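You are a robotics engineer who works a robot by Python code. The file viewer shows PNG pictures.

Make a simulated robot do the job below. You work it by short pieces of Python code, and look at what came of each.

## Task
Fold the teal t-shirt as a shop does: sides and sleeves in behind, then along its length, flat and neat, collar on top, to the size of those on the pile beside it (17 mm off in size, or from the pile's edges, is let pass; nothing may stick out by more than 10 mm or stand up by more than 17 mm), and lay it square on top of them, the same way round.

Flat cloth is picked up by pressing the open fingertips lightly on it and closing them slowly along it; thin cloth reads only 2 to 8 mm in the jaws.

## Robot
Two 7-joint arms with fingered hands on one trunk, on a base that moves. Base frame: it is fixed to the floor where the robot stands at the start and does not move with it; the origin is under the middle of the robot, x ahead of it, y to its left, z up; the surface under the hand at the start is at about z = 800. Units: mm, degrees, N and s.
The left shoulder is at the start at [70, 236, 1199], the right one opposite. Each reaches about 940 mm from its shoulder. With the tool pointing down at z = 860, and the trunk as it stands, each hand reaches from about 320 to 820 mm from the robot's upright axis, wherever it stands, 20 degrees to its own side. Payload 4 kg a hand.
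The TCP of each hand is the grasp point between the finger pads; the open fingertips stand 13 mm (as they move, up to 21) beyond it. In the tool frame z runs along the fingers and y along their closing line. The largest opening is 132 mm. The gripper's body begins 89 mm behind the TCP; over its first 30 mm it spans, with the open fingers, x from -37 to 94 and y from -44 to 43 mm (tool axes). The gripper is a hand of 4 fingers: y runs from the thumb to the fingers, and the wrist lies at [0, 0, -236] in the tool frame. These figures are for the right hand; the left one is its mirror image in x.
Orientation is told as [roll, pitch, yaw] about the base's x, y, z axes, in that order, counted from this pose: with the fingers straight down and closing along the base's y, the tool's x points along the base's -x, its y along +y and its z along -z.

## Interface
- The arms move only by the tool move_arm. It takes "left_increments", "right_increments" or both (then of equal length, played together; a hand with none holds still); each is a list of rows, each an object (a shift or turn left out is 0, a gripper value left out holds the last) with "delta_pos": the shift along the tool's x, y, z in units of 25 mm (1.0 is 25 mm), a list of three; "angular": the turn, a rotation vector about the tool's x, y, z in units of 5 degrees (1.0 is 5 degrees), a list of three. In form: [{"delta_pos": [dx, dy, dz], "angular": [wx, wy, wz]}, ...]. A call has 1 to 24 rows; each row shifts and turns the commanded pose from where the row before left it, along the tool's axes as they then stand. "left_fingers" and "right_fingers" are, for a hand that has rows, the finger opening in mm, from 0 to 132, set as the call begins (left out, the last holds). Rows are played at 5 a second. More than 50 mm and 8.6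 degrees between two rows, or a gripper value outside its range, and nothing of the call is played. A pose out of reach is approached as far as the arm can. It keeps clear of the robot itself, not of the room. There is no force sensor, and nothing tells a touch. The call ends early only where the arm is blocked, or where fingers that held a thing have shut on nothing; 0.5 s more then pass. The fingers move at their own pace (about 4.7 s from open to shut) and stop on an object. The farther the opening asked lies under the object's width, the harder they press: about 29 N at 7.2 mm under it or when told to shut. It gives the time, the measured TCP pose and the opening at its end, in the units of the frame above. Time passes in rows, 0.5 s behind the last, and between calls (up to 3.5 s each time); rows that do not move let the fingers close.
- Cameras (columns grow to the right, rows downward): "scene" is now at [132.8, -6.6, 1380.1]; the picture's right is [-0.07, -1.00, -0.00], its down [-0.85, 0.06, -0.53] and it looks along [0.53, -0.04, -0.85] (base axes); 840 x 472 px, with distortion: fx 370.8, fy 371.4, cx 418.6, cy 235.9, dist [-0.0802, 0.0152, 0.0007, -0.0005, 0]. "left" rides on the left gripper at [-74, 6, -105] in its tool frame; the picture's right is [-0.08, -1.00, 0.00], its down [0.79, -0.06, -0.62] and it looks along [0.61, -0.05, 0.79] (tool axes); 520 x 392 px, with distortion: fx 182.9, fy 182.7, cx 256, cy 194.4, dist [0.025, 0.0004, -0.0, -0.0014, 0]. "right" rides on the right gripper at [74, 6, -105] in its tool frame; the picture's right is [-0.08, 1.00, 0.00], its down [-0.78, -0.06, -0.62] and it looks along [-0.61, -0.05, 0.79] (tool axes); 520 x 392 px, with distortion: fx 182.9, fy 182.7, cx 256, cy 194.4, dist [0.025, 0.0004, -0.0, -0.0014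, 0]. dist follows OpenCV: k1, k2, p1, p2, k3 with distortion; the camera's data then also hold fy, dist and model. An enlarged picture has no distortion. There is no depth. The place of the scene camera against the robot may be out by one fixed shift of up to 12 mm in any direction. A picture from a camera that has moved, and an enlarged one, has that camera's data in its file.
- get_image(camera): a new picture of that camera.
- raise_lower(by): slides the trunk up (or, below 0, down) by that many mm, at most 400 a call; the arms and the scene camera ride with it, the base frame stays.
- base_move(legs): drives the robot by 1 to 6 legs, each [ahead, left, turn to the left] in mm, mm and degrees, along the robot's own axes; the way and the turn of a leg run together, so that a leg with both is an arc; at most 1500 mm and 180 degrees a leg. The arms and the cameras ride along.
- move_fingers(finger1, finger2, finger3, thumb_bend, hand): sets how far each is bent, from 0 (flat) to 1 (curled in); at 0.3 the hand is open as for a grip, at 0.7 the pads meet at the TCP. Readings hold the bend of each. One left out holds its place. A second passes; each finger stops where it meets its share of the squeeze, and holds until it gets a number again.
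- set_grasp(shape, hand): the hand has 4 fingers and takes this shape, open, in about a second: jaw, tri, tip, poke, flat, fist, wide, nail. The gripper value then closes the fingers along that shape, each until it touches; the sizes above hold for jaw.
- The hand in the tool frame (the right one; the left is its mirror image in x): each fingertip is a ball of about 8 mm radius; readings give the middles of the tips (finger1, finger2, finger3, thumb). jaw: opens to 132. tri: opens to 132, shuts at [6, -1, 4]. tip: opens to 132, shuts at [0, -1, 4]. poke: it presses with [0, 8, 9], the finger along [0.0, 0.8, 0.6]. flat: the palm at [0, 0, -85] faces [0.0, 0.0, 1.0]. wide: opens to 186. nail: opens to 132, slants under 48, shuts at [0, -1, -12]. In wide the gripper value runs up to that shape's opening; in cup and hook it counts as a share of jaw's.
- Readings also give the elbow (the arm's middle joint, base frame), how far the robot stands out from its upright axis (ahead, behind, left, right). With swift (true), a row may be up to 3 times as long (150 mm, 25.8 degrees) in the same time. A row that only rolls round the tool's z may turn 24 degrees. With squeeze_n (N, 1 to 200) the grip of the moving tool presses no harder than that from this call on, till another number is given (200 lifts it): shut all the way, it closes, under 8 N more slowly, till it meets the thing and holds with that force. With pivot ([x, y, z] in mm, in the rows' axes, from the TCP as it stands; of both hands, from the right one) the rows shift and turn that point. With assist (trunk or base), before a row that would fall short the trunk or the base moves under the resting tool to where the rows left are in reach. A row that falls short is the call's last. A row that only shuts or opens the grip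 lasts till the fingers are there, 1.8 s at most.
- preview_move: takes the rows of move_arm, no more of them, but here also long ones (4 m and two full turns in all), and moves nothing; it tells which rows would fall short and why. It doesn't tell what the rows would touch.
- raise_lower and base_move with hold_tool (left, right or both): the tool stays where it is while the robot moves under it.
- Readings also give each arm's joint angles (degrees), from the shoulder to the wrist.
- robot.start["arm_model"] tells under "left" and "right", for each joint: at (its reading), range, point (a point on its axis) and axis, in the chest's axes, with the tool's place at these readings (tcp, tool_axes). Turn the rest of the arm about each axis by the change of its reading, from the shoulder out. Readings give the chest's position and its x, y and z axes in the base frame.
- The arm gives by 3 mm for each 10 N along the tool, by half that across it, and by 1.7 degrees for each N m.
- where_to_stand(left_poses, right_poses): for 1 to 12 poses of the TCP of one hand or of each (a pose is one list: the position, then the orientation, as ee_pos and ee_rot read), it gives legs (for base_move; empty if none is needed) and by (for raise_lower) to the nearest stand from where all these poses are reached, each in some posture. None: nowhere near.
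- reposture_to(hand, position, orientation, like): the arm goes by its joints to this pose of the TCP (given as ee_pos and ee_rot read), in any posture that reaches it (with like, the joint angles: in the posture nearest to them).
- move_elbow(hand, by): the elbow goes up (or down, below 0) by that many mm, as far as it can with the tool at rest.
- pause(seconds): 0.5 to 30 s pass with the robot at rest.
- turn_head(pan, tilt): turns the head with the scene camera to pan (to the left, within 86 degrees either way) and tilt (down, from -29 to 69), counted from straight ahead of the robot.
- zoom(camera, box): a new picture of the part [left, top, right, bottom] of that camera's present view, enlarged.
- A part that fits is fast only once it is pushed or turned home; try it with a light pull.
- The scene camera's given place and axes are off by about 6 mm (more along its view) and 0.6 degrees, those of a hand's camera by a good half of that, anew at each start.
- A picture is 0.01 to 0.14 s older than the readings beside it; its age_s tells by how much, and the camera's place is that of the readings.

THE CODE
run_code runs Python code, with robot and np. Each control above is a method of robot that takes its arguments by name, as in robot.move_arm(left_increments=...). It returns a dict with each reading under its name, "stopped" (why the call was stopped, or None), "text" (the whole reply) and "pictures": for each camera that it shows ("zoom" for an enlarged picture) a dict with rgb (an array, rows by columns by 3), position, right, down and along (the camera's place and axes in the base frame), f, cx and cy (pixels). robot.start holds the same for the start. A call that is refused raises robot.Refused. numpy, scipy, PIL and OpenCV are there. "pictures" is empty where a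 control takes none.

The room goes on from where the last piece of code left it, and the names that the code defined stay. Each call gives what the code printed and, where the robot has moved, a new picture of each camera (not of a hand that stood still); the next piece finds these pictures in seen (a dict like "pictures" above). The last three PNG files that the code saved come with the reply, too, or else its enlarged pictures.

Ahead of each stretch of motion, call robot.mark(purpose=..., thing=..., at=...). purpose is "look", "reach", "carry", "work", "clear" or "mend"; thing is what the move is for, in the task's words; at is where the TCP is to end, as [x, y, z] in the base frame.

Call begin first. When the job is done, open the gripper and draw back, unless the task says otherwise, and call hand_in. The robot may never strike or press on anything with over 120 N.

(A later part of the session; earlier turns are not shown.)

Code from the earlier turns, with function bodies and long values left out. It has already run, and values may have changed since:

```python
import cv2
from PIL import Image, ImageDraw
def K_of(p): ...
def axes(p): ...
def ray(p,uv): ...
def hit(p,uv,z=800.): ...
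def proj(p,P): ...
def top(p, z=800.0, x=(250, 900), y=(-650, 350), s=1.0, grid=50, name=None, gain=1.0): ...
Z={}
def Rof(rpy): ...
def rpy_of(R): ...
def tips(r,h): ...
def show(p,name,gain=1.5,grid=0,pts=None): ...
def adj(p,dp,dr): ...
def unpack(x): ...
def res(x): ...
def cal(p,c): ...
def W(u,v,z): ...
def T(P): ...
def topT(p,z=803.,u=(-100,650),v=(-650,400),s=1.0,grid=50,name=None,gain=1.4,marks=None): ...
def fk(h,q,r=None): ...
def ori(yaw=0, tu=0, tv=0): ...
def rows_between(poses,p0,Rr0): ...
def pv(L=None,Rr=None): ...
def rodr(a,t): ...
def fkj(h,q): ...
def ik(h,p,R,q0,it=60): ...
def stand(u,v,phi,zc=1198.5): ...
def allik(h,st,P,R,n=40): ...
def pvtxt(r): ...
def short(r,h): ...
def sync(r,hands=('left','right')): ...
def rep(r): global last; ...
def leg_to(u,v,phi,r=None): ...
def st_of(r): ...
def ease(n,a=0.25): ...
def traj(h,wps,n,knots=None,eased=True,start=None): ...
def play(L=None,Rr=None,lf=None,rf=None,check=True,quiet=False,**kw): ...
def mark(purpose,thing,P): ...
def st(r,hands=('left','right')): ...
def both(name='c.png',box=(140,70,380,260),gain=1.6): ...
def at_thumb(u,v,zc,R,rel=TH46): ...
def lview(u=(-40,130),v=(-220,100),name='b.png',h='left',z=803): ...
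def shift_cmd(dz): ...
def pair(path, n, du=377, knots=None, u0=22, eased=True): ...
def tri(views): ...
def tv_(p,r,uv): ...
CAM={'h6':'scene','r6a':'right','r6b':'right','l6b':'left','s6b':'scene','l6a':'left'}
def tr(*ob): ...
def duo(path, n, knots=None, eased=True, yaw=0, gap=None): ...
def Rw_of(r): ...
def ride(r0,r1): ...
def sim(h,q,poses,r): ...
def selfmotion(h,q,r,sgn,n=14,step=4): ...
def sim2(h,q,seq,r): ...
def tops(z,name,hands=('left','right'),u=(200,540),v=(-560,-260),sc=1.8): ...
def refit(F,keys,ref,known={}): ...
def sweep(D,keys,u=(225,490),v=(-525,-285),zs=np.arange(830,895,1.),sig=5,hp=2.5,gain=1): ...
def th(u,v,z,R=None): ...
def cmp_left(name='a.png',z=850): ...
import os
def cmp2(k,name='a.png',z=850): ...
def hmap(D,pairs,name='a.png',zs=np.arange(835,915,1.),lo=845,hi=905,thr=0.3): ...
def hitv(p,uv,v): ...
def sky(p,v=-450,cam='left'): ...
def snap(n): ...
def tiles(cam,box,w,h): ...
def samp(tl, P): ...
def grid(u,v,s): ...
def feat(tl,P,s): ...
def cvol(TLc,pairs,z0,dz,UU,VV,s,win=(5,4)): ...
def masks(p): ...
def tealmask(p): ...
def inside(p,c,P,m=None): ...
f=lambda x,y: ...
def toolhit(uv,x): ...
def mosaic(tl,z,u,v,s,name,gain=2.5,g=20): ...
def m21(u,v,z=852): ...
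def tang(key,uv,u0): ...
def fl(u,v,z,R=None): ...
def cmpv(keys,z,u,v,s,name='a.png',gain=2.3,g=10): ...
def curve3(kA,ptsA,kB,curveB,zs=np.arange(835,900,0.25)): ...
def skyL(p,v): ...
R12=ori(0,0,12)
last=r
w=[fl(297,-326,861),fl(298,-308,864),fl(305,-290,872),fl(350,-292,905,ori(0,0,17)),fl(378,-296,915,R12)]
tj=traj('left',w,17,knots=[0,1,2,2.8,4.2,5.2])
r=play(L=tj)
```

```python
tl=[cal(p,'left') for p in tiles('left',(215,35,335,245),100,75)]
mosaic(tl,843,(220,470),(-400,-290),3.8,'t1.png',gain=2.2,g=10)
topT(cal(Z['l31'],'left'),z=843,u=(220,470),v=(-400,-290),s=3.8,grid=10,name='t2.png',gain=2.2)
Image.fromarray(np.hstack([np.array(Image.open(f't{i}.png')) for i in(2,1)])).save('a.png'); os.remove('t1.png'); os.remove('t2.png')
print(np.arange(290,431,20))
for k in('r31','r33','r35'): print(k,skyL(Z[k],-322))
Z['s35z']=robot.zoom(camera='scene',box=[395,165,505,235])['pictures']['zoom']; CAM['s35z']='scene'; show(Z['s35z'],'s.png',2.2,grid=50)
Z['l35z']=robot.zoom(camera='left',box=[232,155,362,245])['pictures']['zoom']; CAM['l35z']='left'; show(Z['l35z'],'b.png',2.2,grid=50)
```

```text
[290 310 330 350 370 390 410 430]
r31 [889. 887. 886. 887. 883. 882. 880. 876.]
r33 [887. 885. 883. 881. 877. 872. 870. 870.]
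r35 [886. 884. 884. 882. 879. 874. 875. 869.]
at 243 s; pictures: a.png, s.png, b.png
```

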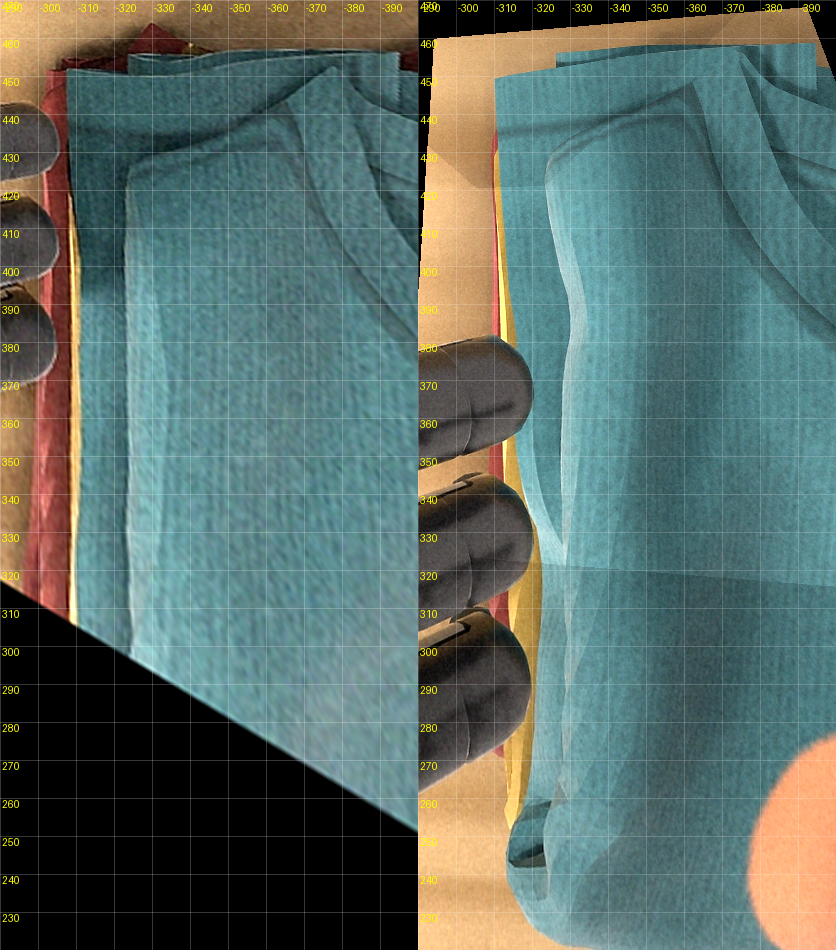

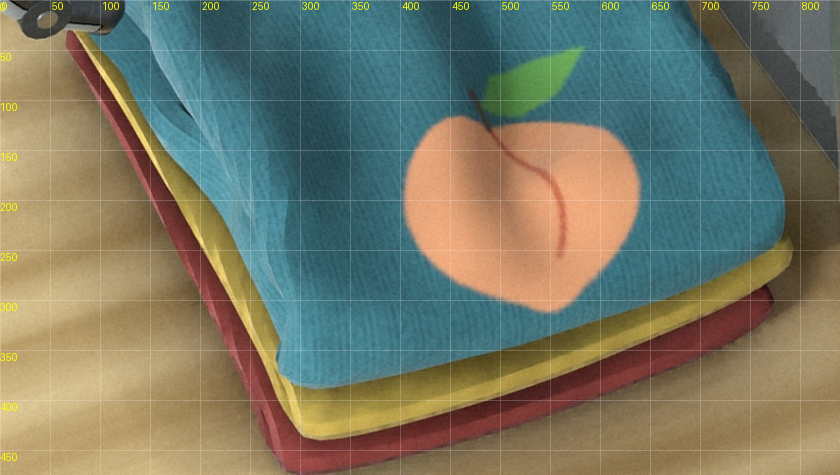

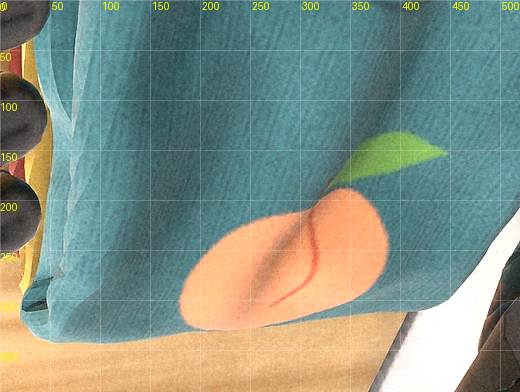

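```python
def pmask(p):
    im=cv2.GaussianBlur(p['rgb'],(0,0),1).astype(float); m=(im[...,0]>1.15*im[...,1])&(im[...,0]>1.3*im[...,2])&(im[...,1]<1.55*im[...,2])&(im[...,0]<2.0*im[...,1])
    return m
def pcont(p,seed):
    m=pmask(p).astype(np.uint8); m=cv2.morphologyEx(m,cv2.MORPH_CLOSE,np.ones((5,5))); m=cv2.morphologyEx(m,cv2.MORPH_OPEN,np.ones((5,5)))
    n,lab=cv2.connectedComponents(m); i=lab[seed[1],seed[0]]
    c=max(cv2.findContours((lab==i).astype(np.uint8),cv2.RETR_EXTERNAL,cv2.CHAIN_APPROX_NONE)[0],key=len)[:,0,:]
    return c
cb=[(180,303),(190,270),(215,240),(255,220),(300,211),(325,196),(345,188),(370,202),(386,235),(380,275),(350,305),(300,322),(250,328),(205,328),(185,318)]
print(curve3('s35z',[(404,190),(412,150),(430,125),(458,116),(485,126),(540,122),(600,127),(632,155)],'l35z',cb[:10]))
print('stem',tr(('s35z',(489,130)),('l35z',(314,205))),'leaf',tr(('s35z',(583,47)),('l35z',(447,153))),'crease',tr(('s35z',(560,256)),('l35z',(270,306))))
```

```text
[[ 288.5 -367.7  868.5    0.1]
 [ 300.5 -376.3  870.     0.3]
 [ 305.7 -384.9  872.     0.3]
 [ 306.  -394.9  871.2    0.2]
 [ 302.7 -403.2  866.     0.3]
 [ 302.4 -423.6  858.5    0.4]
 [ 289.8 -437.5  863.2    0.2]
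 [ 281.  -445.4  855.5    0.2]]
stem (array([ 302.4, -405.5,  864.4]), [1.0, 1.0]) leaf (array([ 320.3, -448.2,  865. ]), [0.7, 0.7]) crease (array([ 251.2, -403.4,  862.3]), [0.8, 0.8])
at 243 s; pictures: none, as the robot has not moved
```

```python
w=[fl(386,-326,898,R12),fl(390,-337,880,R12),fl(390,-337,866.5,R12),fl(393,-328,866,R12),fl(392,-327,888,R12),fl(345,-330,897,R12),fl(308,-336,893,R12)]
tj=traj('left',w,24,knots=[0,1.2,2,2.9,4,5,6,7])
mark('mend','teal t-shirt',w[-1][0])
r=play(L=tj)
st(r,('left',)); print(T(tips(r,'left')))
Z['l36']=robot.zoom(camera='left',box=[150,0,450,260])['pictures']['zoom']; CAM['l36']='left'; show(Z['l36'],'a.png',2.0)
Z['s36']=robot.zoom(camera='scene',box=[380,122,520,242])['pictures']['zoom']; CAM['s36']='scene'
Z['r36']=robot.zoom(camera='right',box=[160,0,400,180])['pictures']['zoom']; CAM['r36']='right'
cmpv(['s35','s36'],850,(210,480),(-510,-285),2.8,'b.png',g=20)
cmpv(['r35','r36'],856,(270,480),(-510,-285),2.8,'c.png',g=20)
```

```text
t 248.6 base T [-235.  -69.] -20.3 chest z 1286.2 out [710.0, 290.0, 300.0, 300.0]
 left: T [ 316.8 -339.2  894.7] err [ 8.8  6.5 -5.8] rot [-12.4   2.3   1.5] w 94.9 elb [ 234.  -10. 1289.] q [  92.    2. -113.   65.  -58.   14.  -90.]
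 right: T [ 334.7 -442.9 1006.5] err [-5.3 -2.9  1.5] rot [  1.3 -18.2   2.6] w 131.2 elb [ -16. -337. 1029.] q [  36.  -10.    4.   94.   -7. -113. -106.]
  left cmd z 900.5 err [ 8.8  6.5 -5.8] tipz [878.8 879.6 879.7 914.5] rel [ 12.5   4.4  10.7   4.9  12.1   5.4 -95.4  -7.5] bend [0.68, 0.68, 0.68, 0.26] w 94.9 rot [-12.4   2.3   1.5]
[[ 338.5 -327.3  886.8]
 [ 316.6 -329.8  887.6]
 [ 293.8 -329.1  887.7]
 [ 320.2 -430.7  922.5]]
at 249 s; pictures: scene, right, left, a.png, b.png, c.png
```

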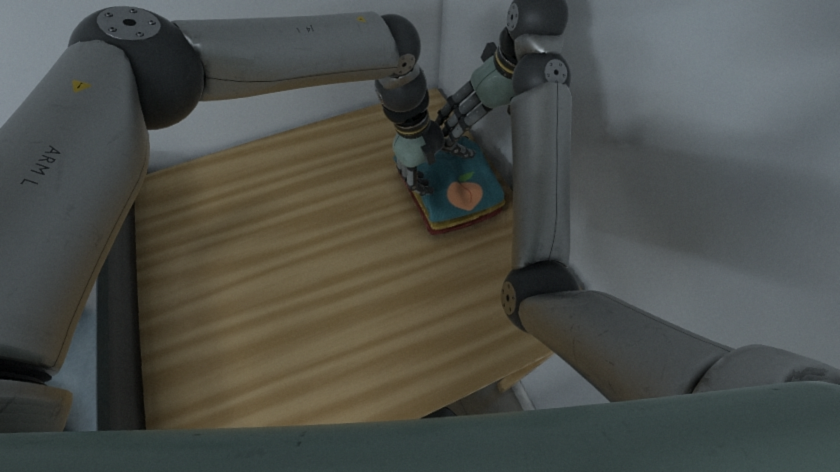

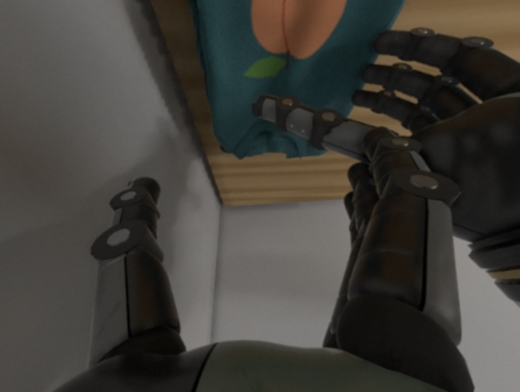

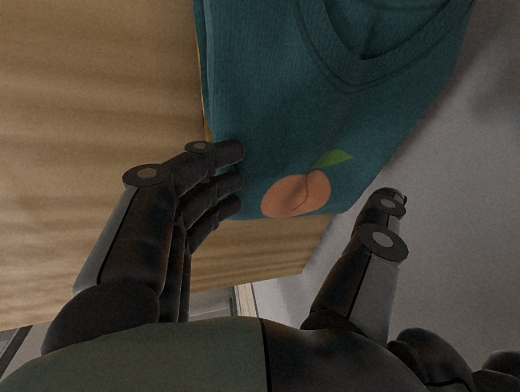

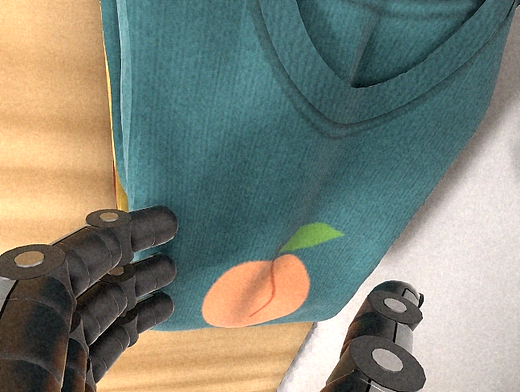

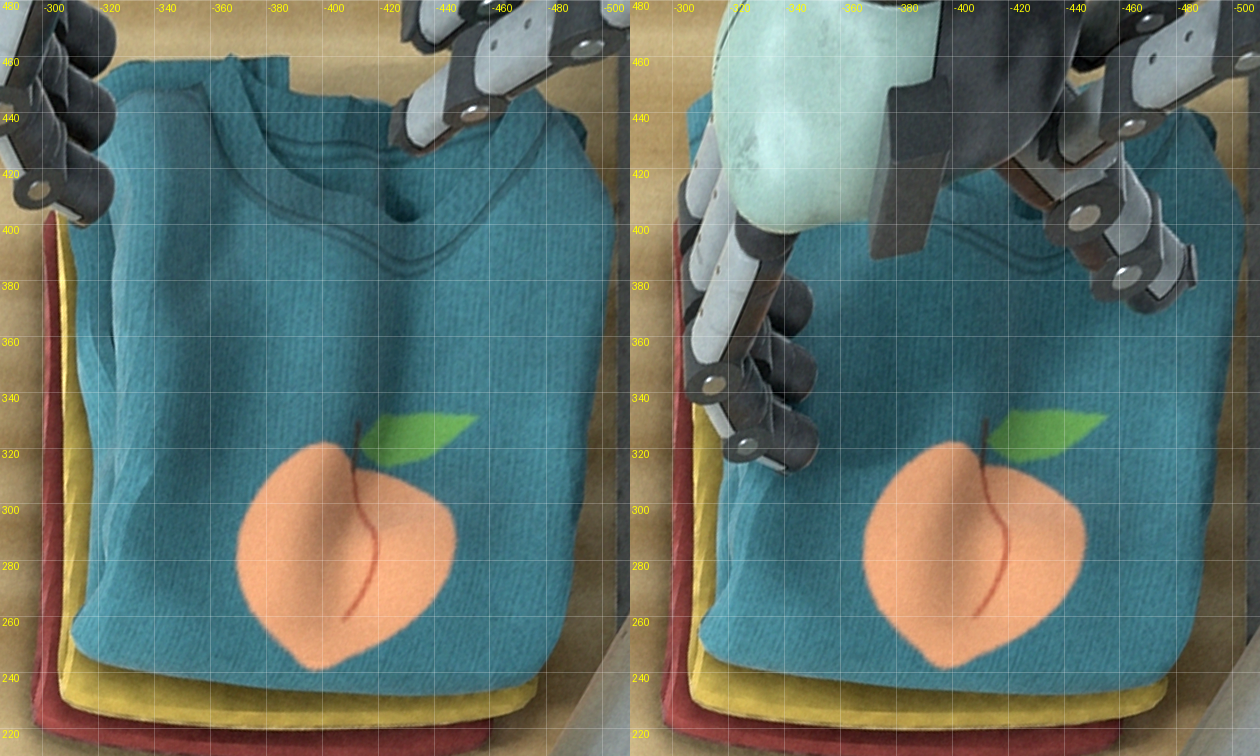

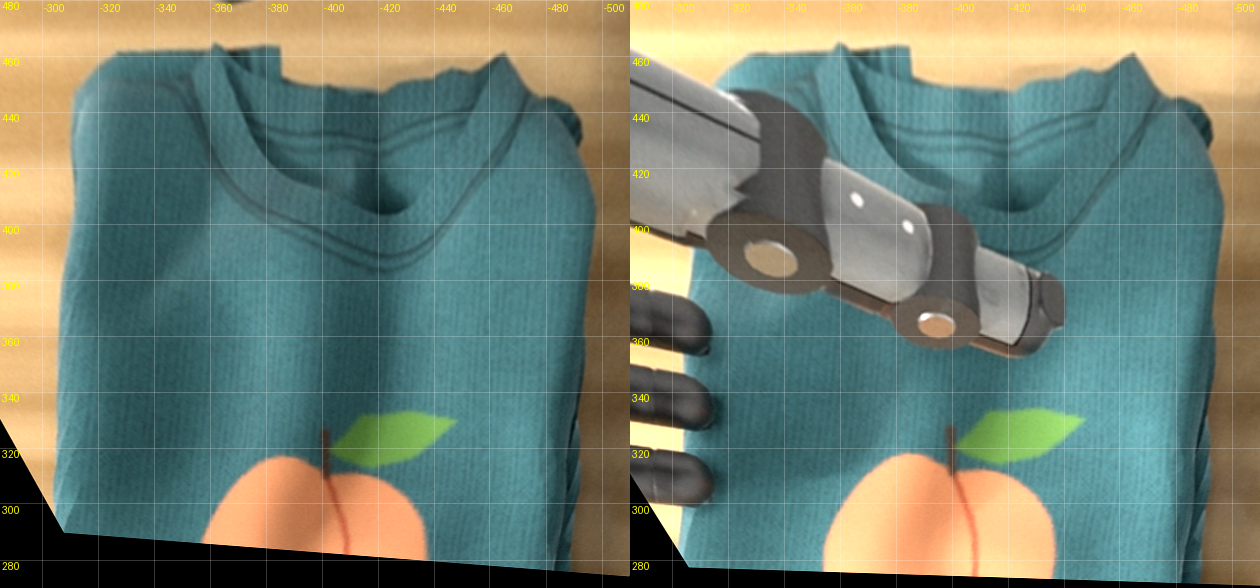

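```python
print(last['text'][:300])
tjL=traj('left',[fl(332,-322,892,R12)],10,knots=[0,1])
tjL=traj('left',[fl(332,-322,892,R12)],4)+[fl(332,-322,892,R12)]*8
tjR=traj('right',[(W(325,-445,1025),ori(0,-23,0)),(W(290,-445,1075),ori(0,-36,0))],12,knots=[0,1,2.5])
out=sim('right',np.array(last['right_joint angles'],float),tjR,last); print([int(o_[2]) for o_ in out],out[-1][0].round(),min(o_[1][3][1] for o_ in out).round(),out[-1][1][3].round(),out[-1][1][5].round())
mark('mend','teal t-shirt',tjL[-1][0])
r=play(L=tjL,Rr=tjR)
if r: st(r)
```

```text
clock: 248.6
left_ee_pos: [616.5, -419.2, 894.7]
left_ee_rot: [-12.4, 2.3, -8.7]
left_grip_width: 94.9
left_shape: fingers
left_bend: [0.68, 0.68, 0.68, 0.26]
left_fingertips: [[-22.3, 12.5, 4.4], [-0.4, 10.7, 4.9], [22.4, 12.1, 5.4], [0.1, -95.4, -7.5]]
left_joint angles: [92.4, 1.7, -112.6, 65.3, 
[1, 1, 1, 1, 1, 1, 1, 1, 1, 1, 1, 1] [  28.  -15.    7.  118.   -6. -111. -110.] -342.0 [ -46. -299. 1003.] [ 148. -444. 1268.]
t 251.8 base T [-235.  -69.] -20.3 chest z 1285.8 out [710.0, 290.0, 300.0, 300.0]
 left: T [ 332.1 -332.9  898.4] err [ 0.1 -1.2 -1.1] rot [-12.   -0.2  -0.1] w 95.8 elb [ 234.  -10. 1295.] q [  94.    2. -114.   65.  -57.   13.  -92.]
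 right: T [ 290.5 -446.  1072.5] err [ 0.5 -1.  -2.5] rot [  0.1 -36.    0.2] w 131.2 elb [ -60. -334.  995.] q [  27.   -8.   -0.  118.   11. -111. -118.]
  left cmd z 899.5 err [ 0.1 -1.2 -1.1] tipz [883.6 883.4 882.5 919.7] rel [ 12.5   4.4  10.7   4.9  12.1   5.4 -96.2  -9.5] bend [0.68, 0.68, 0.68, 0.26] w 95.8 rot [-12.   -0.2  -0.1]
  right cmd z 1075.0 err [ 0.5 -1.  -2.5] tipz [1047.1 1059.9 1074.1 1061.9] rel [ 73.4   5.   73.8   5.8  73.    5.  -75.9   2.7] bend [0.3, 0.3, 0.3, 0.3] w 131.2 rot [  0.1 -36.    0.2]
at 252 s; pictures: scene, right, left
```

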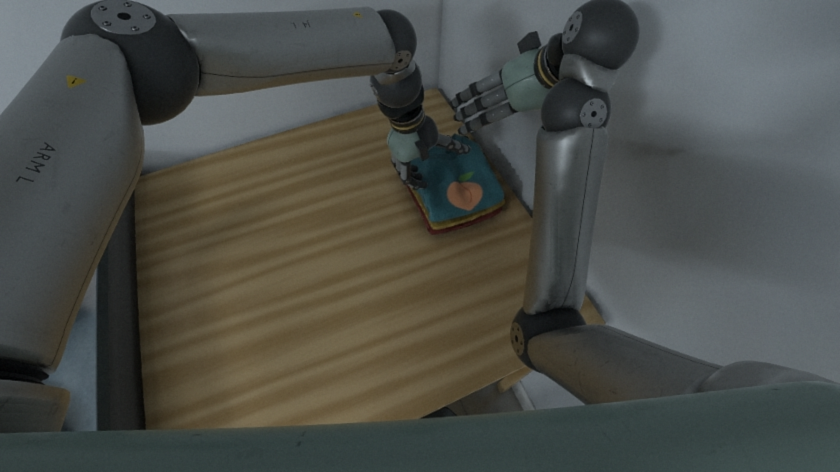

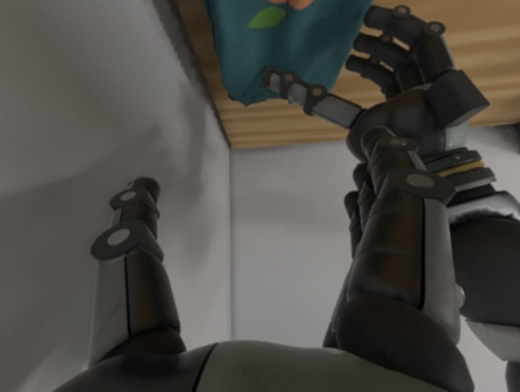

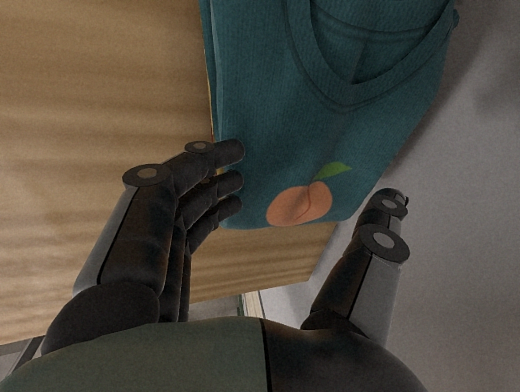

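```python
R17=ori(0,0,17)
w=[fl(318,-335,884,R17),fl(316,-337,867.5,R17),fl(316,-332,867,R17),fl(318,-330,890,R17),fl(355,-290,920,ori(0,0,13)),fl(378,-283,935,ori(0,0,9))]
tj=traj('left',w,22,knots=[0,1,2,2.9,3.9,5.2,6.2])
mark('mend','teal t-shirt',w[-1][0])
r=play(L=tj)
st(r,('left',)); print(T(tips(r,'left')))
Z['l37']=robot.zoom(camera='left',box=[200,10,470,245])['pictures']['zoom']; CAM['l37']='left'
Z['s37']=robot.zoom(camera='scene',box=[380,122,520,242])['pictures']['zoom']; CAM['s37']='scene'
Z['r37']=robot.zoom(camera='right',box=[190,0,380,143])['pictures']['zoom']; CAM['r37']='right'
tl37=[cal(p,'left') for p in tiles('left',(225,30,440,245),110,83)]
mosaic(tl37,850,(215,475),(-520,-290),3.6,'a.png',gain=2.0,g=10)
cmpv(['s35','s37'],850,(210,480),(-510,-285),2.8,'b.png',g=20)
show(Z['s37'],'s.png',2.1)
```

```text
t 256.5 base T [-235.  -69.] -20.3 chest z 1285.8 out [740.0, 290.0, 320.0, 300.0]
 left: T [ 378.7 -294.6  940.5] err [ 0.7 -1.6 -1.5] rot [-9.2 -0.1 -0.1] w 95.8 elb [ 237.    3. 1323.] q [  98.    4. -116.   61.  -62.   20.  -98.]
 right: T [ 290.5 -446.  1072.5] err [ 0.5 -1.  -2.5] rot [  0.1 -35.9   0.2] w 131.2 elb [ -60. -334.  995.] q [  27.   -8.   -0.  118.   11. -111. -118.]
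  left cmd z 942.0 err [ 0.7 -1.6 -1.5] tipz [926.2 926.  925.2 957.3] rel [ 12.5   4.4  10.7   4.9  12.1   5.4 -96.2  -9.5] bend [0.68, 0.68, 0.68, 0.26] w 95.8 rot [-9.2 -0.1 -0.1]
[[ 401.  -283.   934.2]
 [ 379.1 -284.8  934. ]
 [ 356.3 -283.5  933.2]
 [ 378.3 -388.   965.3]]
at 257 s; pictures: scene, left, a.png, b.png, s.png
```

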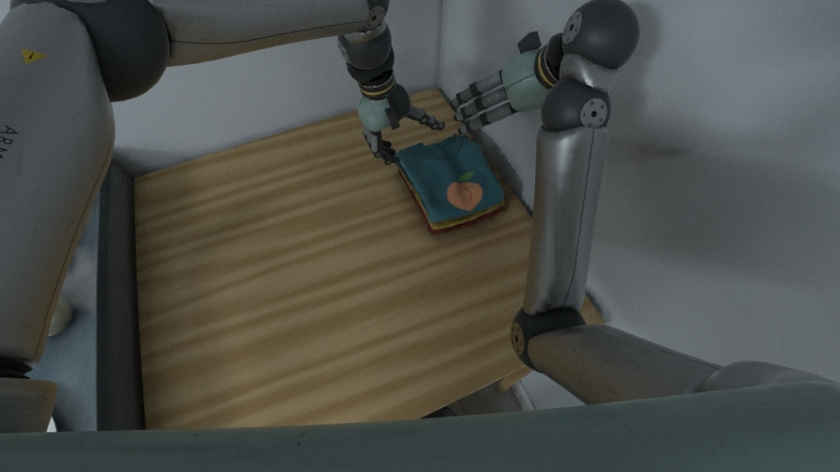

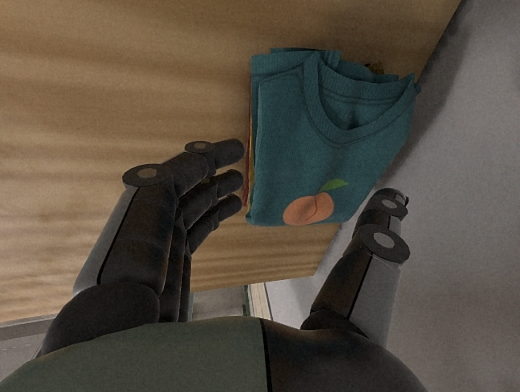

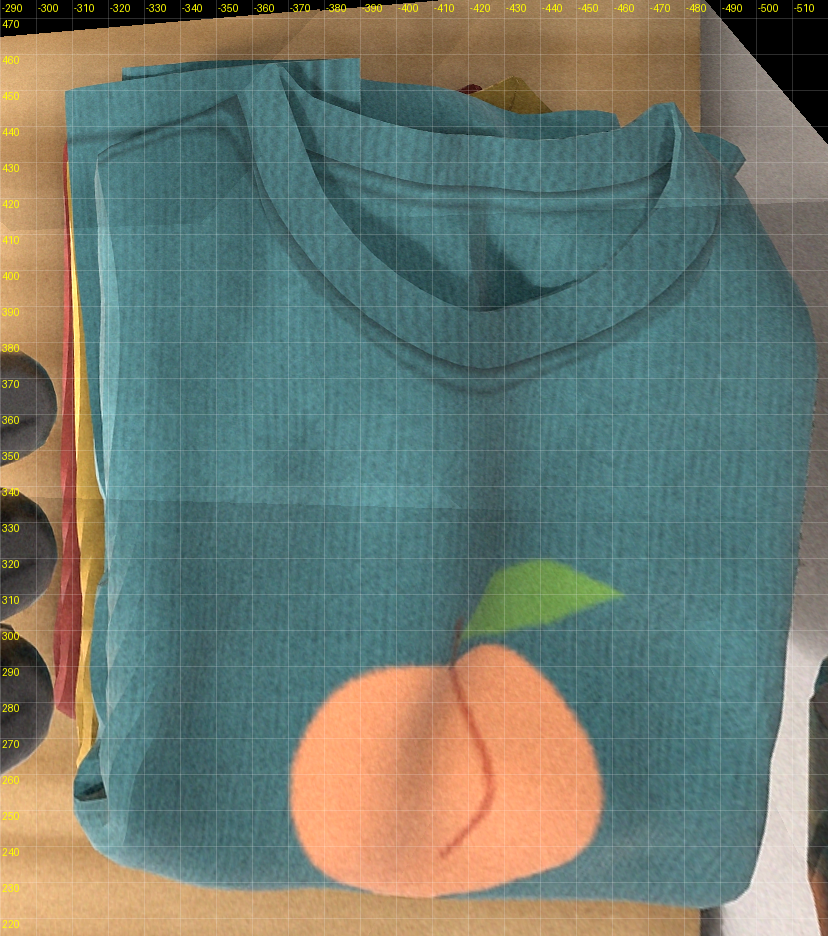

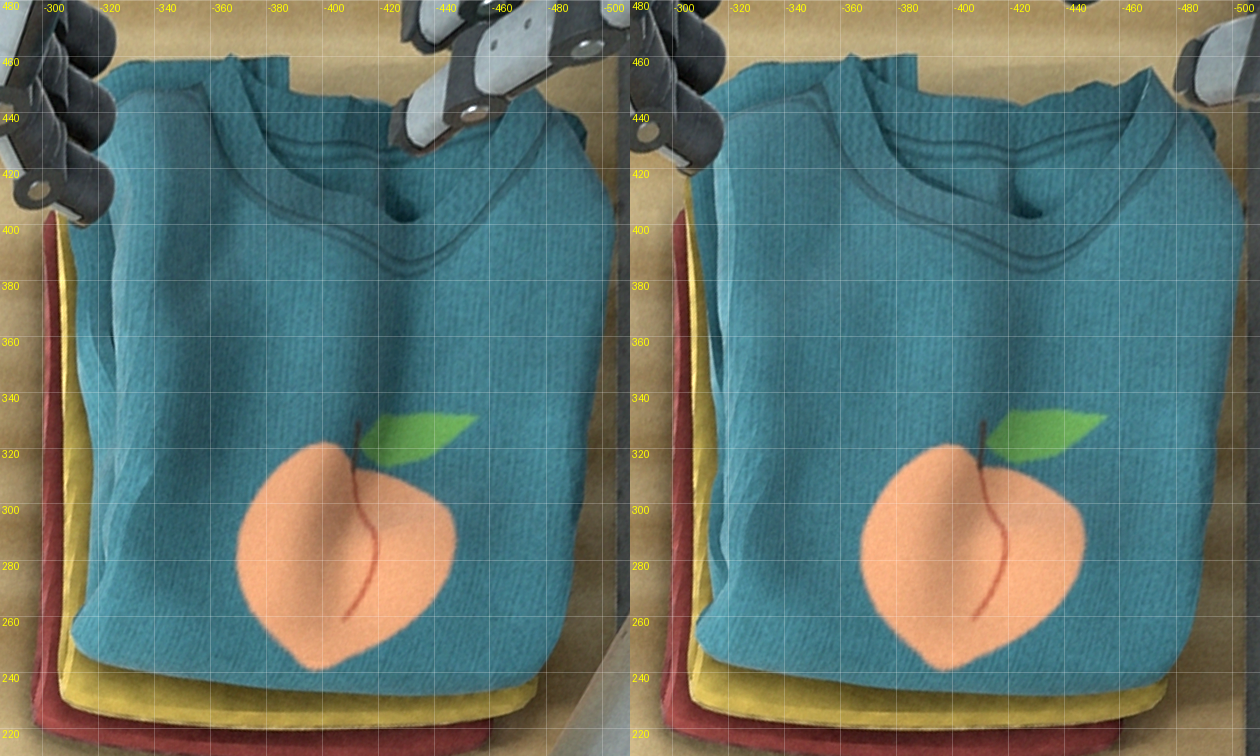

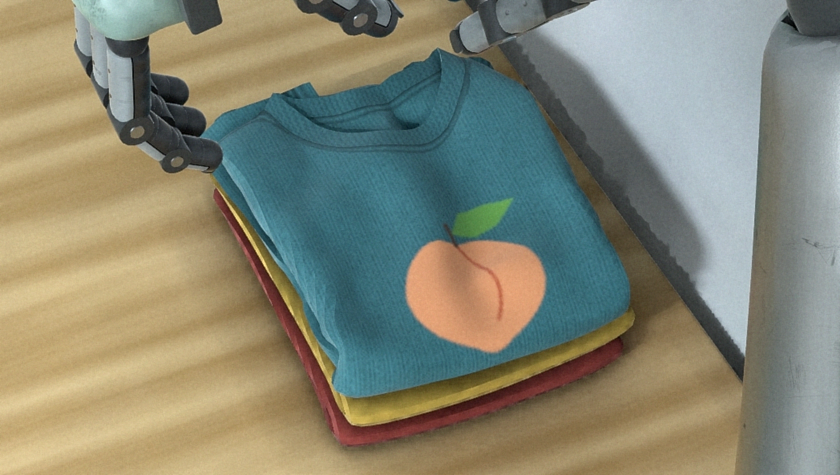

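```python
e=(W(345,-160,1010),ori(0,-4,6))
mark('clear','teal t-shirt',e[0])
r=play(L=traj('left',[e],19),lf=132)
Z['s38']=robot.zoom(camera='scene',box=[380,122,520,242])['pictures']['zoom']; CAM['s38']='scene'; show(Z['s38'],'s.png',2.1)
Z['l38']=robot.zoom(camera='left',box=[290,20,500,200])['pictures']['zoom']; CAM['l38']='left'; show(Z['l38'],'a.png',2.0)
print(np.abs(Z['s38']['rgb'].astype(float)-Z['s37']['rgb'])[180:440,300:640].mean())
```

```text
t 260.6 base T [-235.  -69.] -20.3 chest z 1286.1 out [670.0, 290.0, 450.0, 300.0]
 left: T [ 345.5 -160.7 1008.6] err [ 0.5 -0.7 -1.4] rot [-6.2 -4.2  0.2] w 132.0 elb [ 248.  143. 1385.] q [ 110.   27. -113.   97.  -68.   12.  -89.]
 right: T [ 290.6 -445.6 1072.5] err [ 0.6 -0.6 -2.5] rot [  0.1 -35.9   0.2] w 131.2 elb [ -60. -334.  995.] q [  27.   -8.   -0.  118.   11. -111. -118.]
2.1233484162895926
at 261 s; pictures: scene, left, s.png, a.png
```

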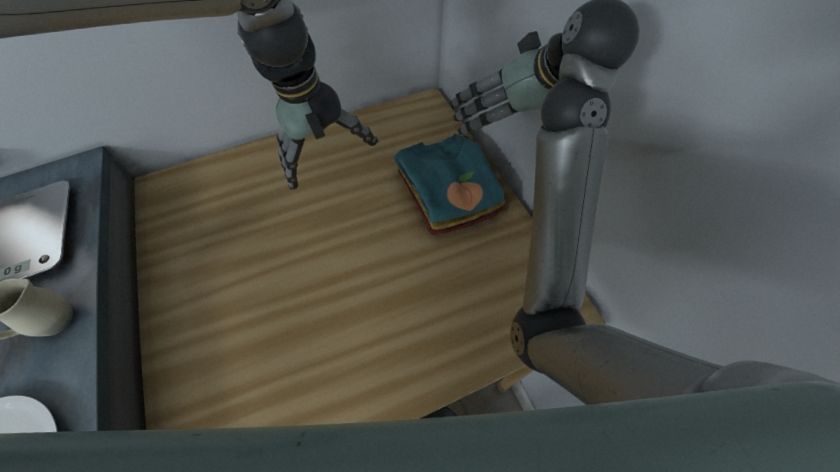

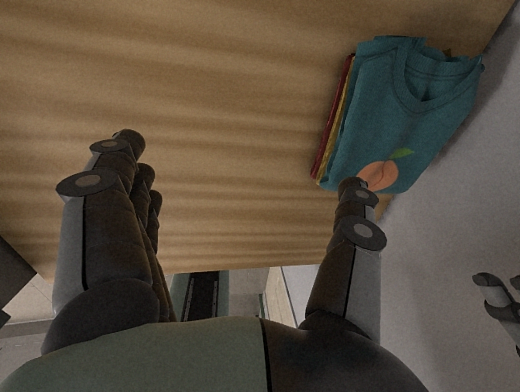

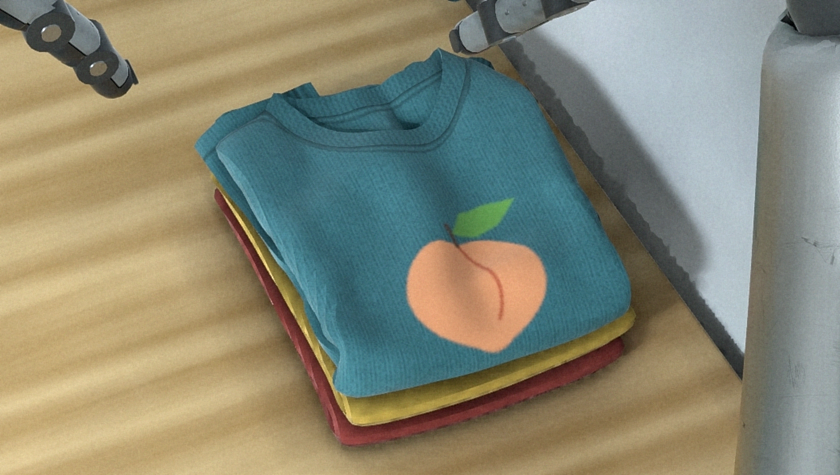

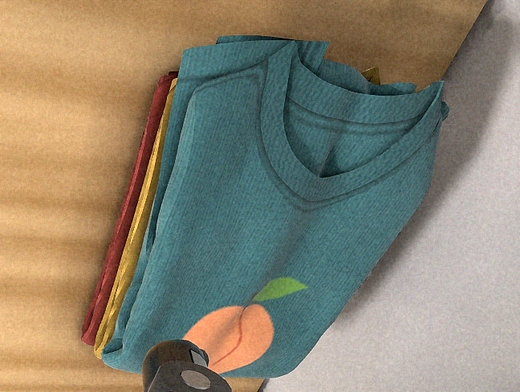

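Request:
hand_in()

```text
Handed in.
```

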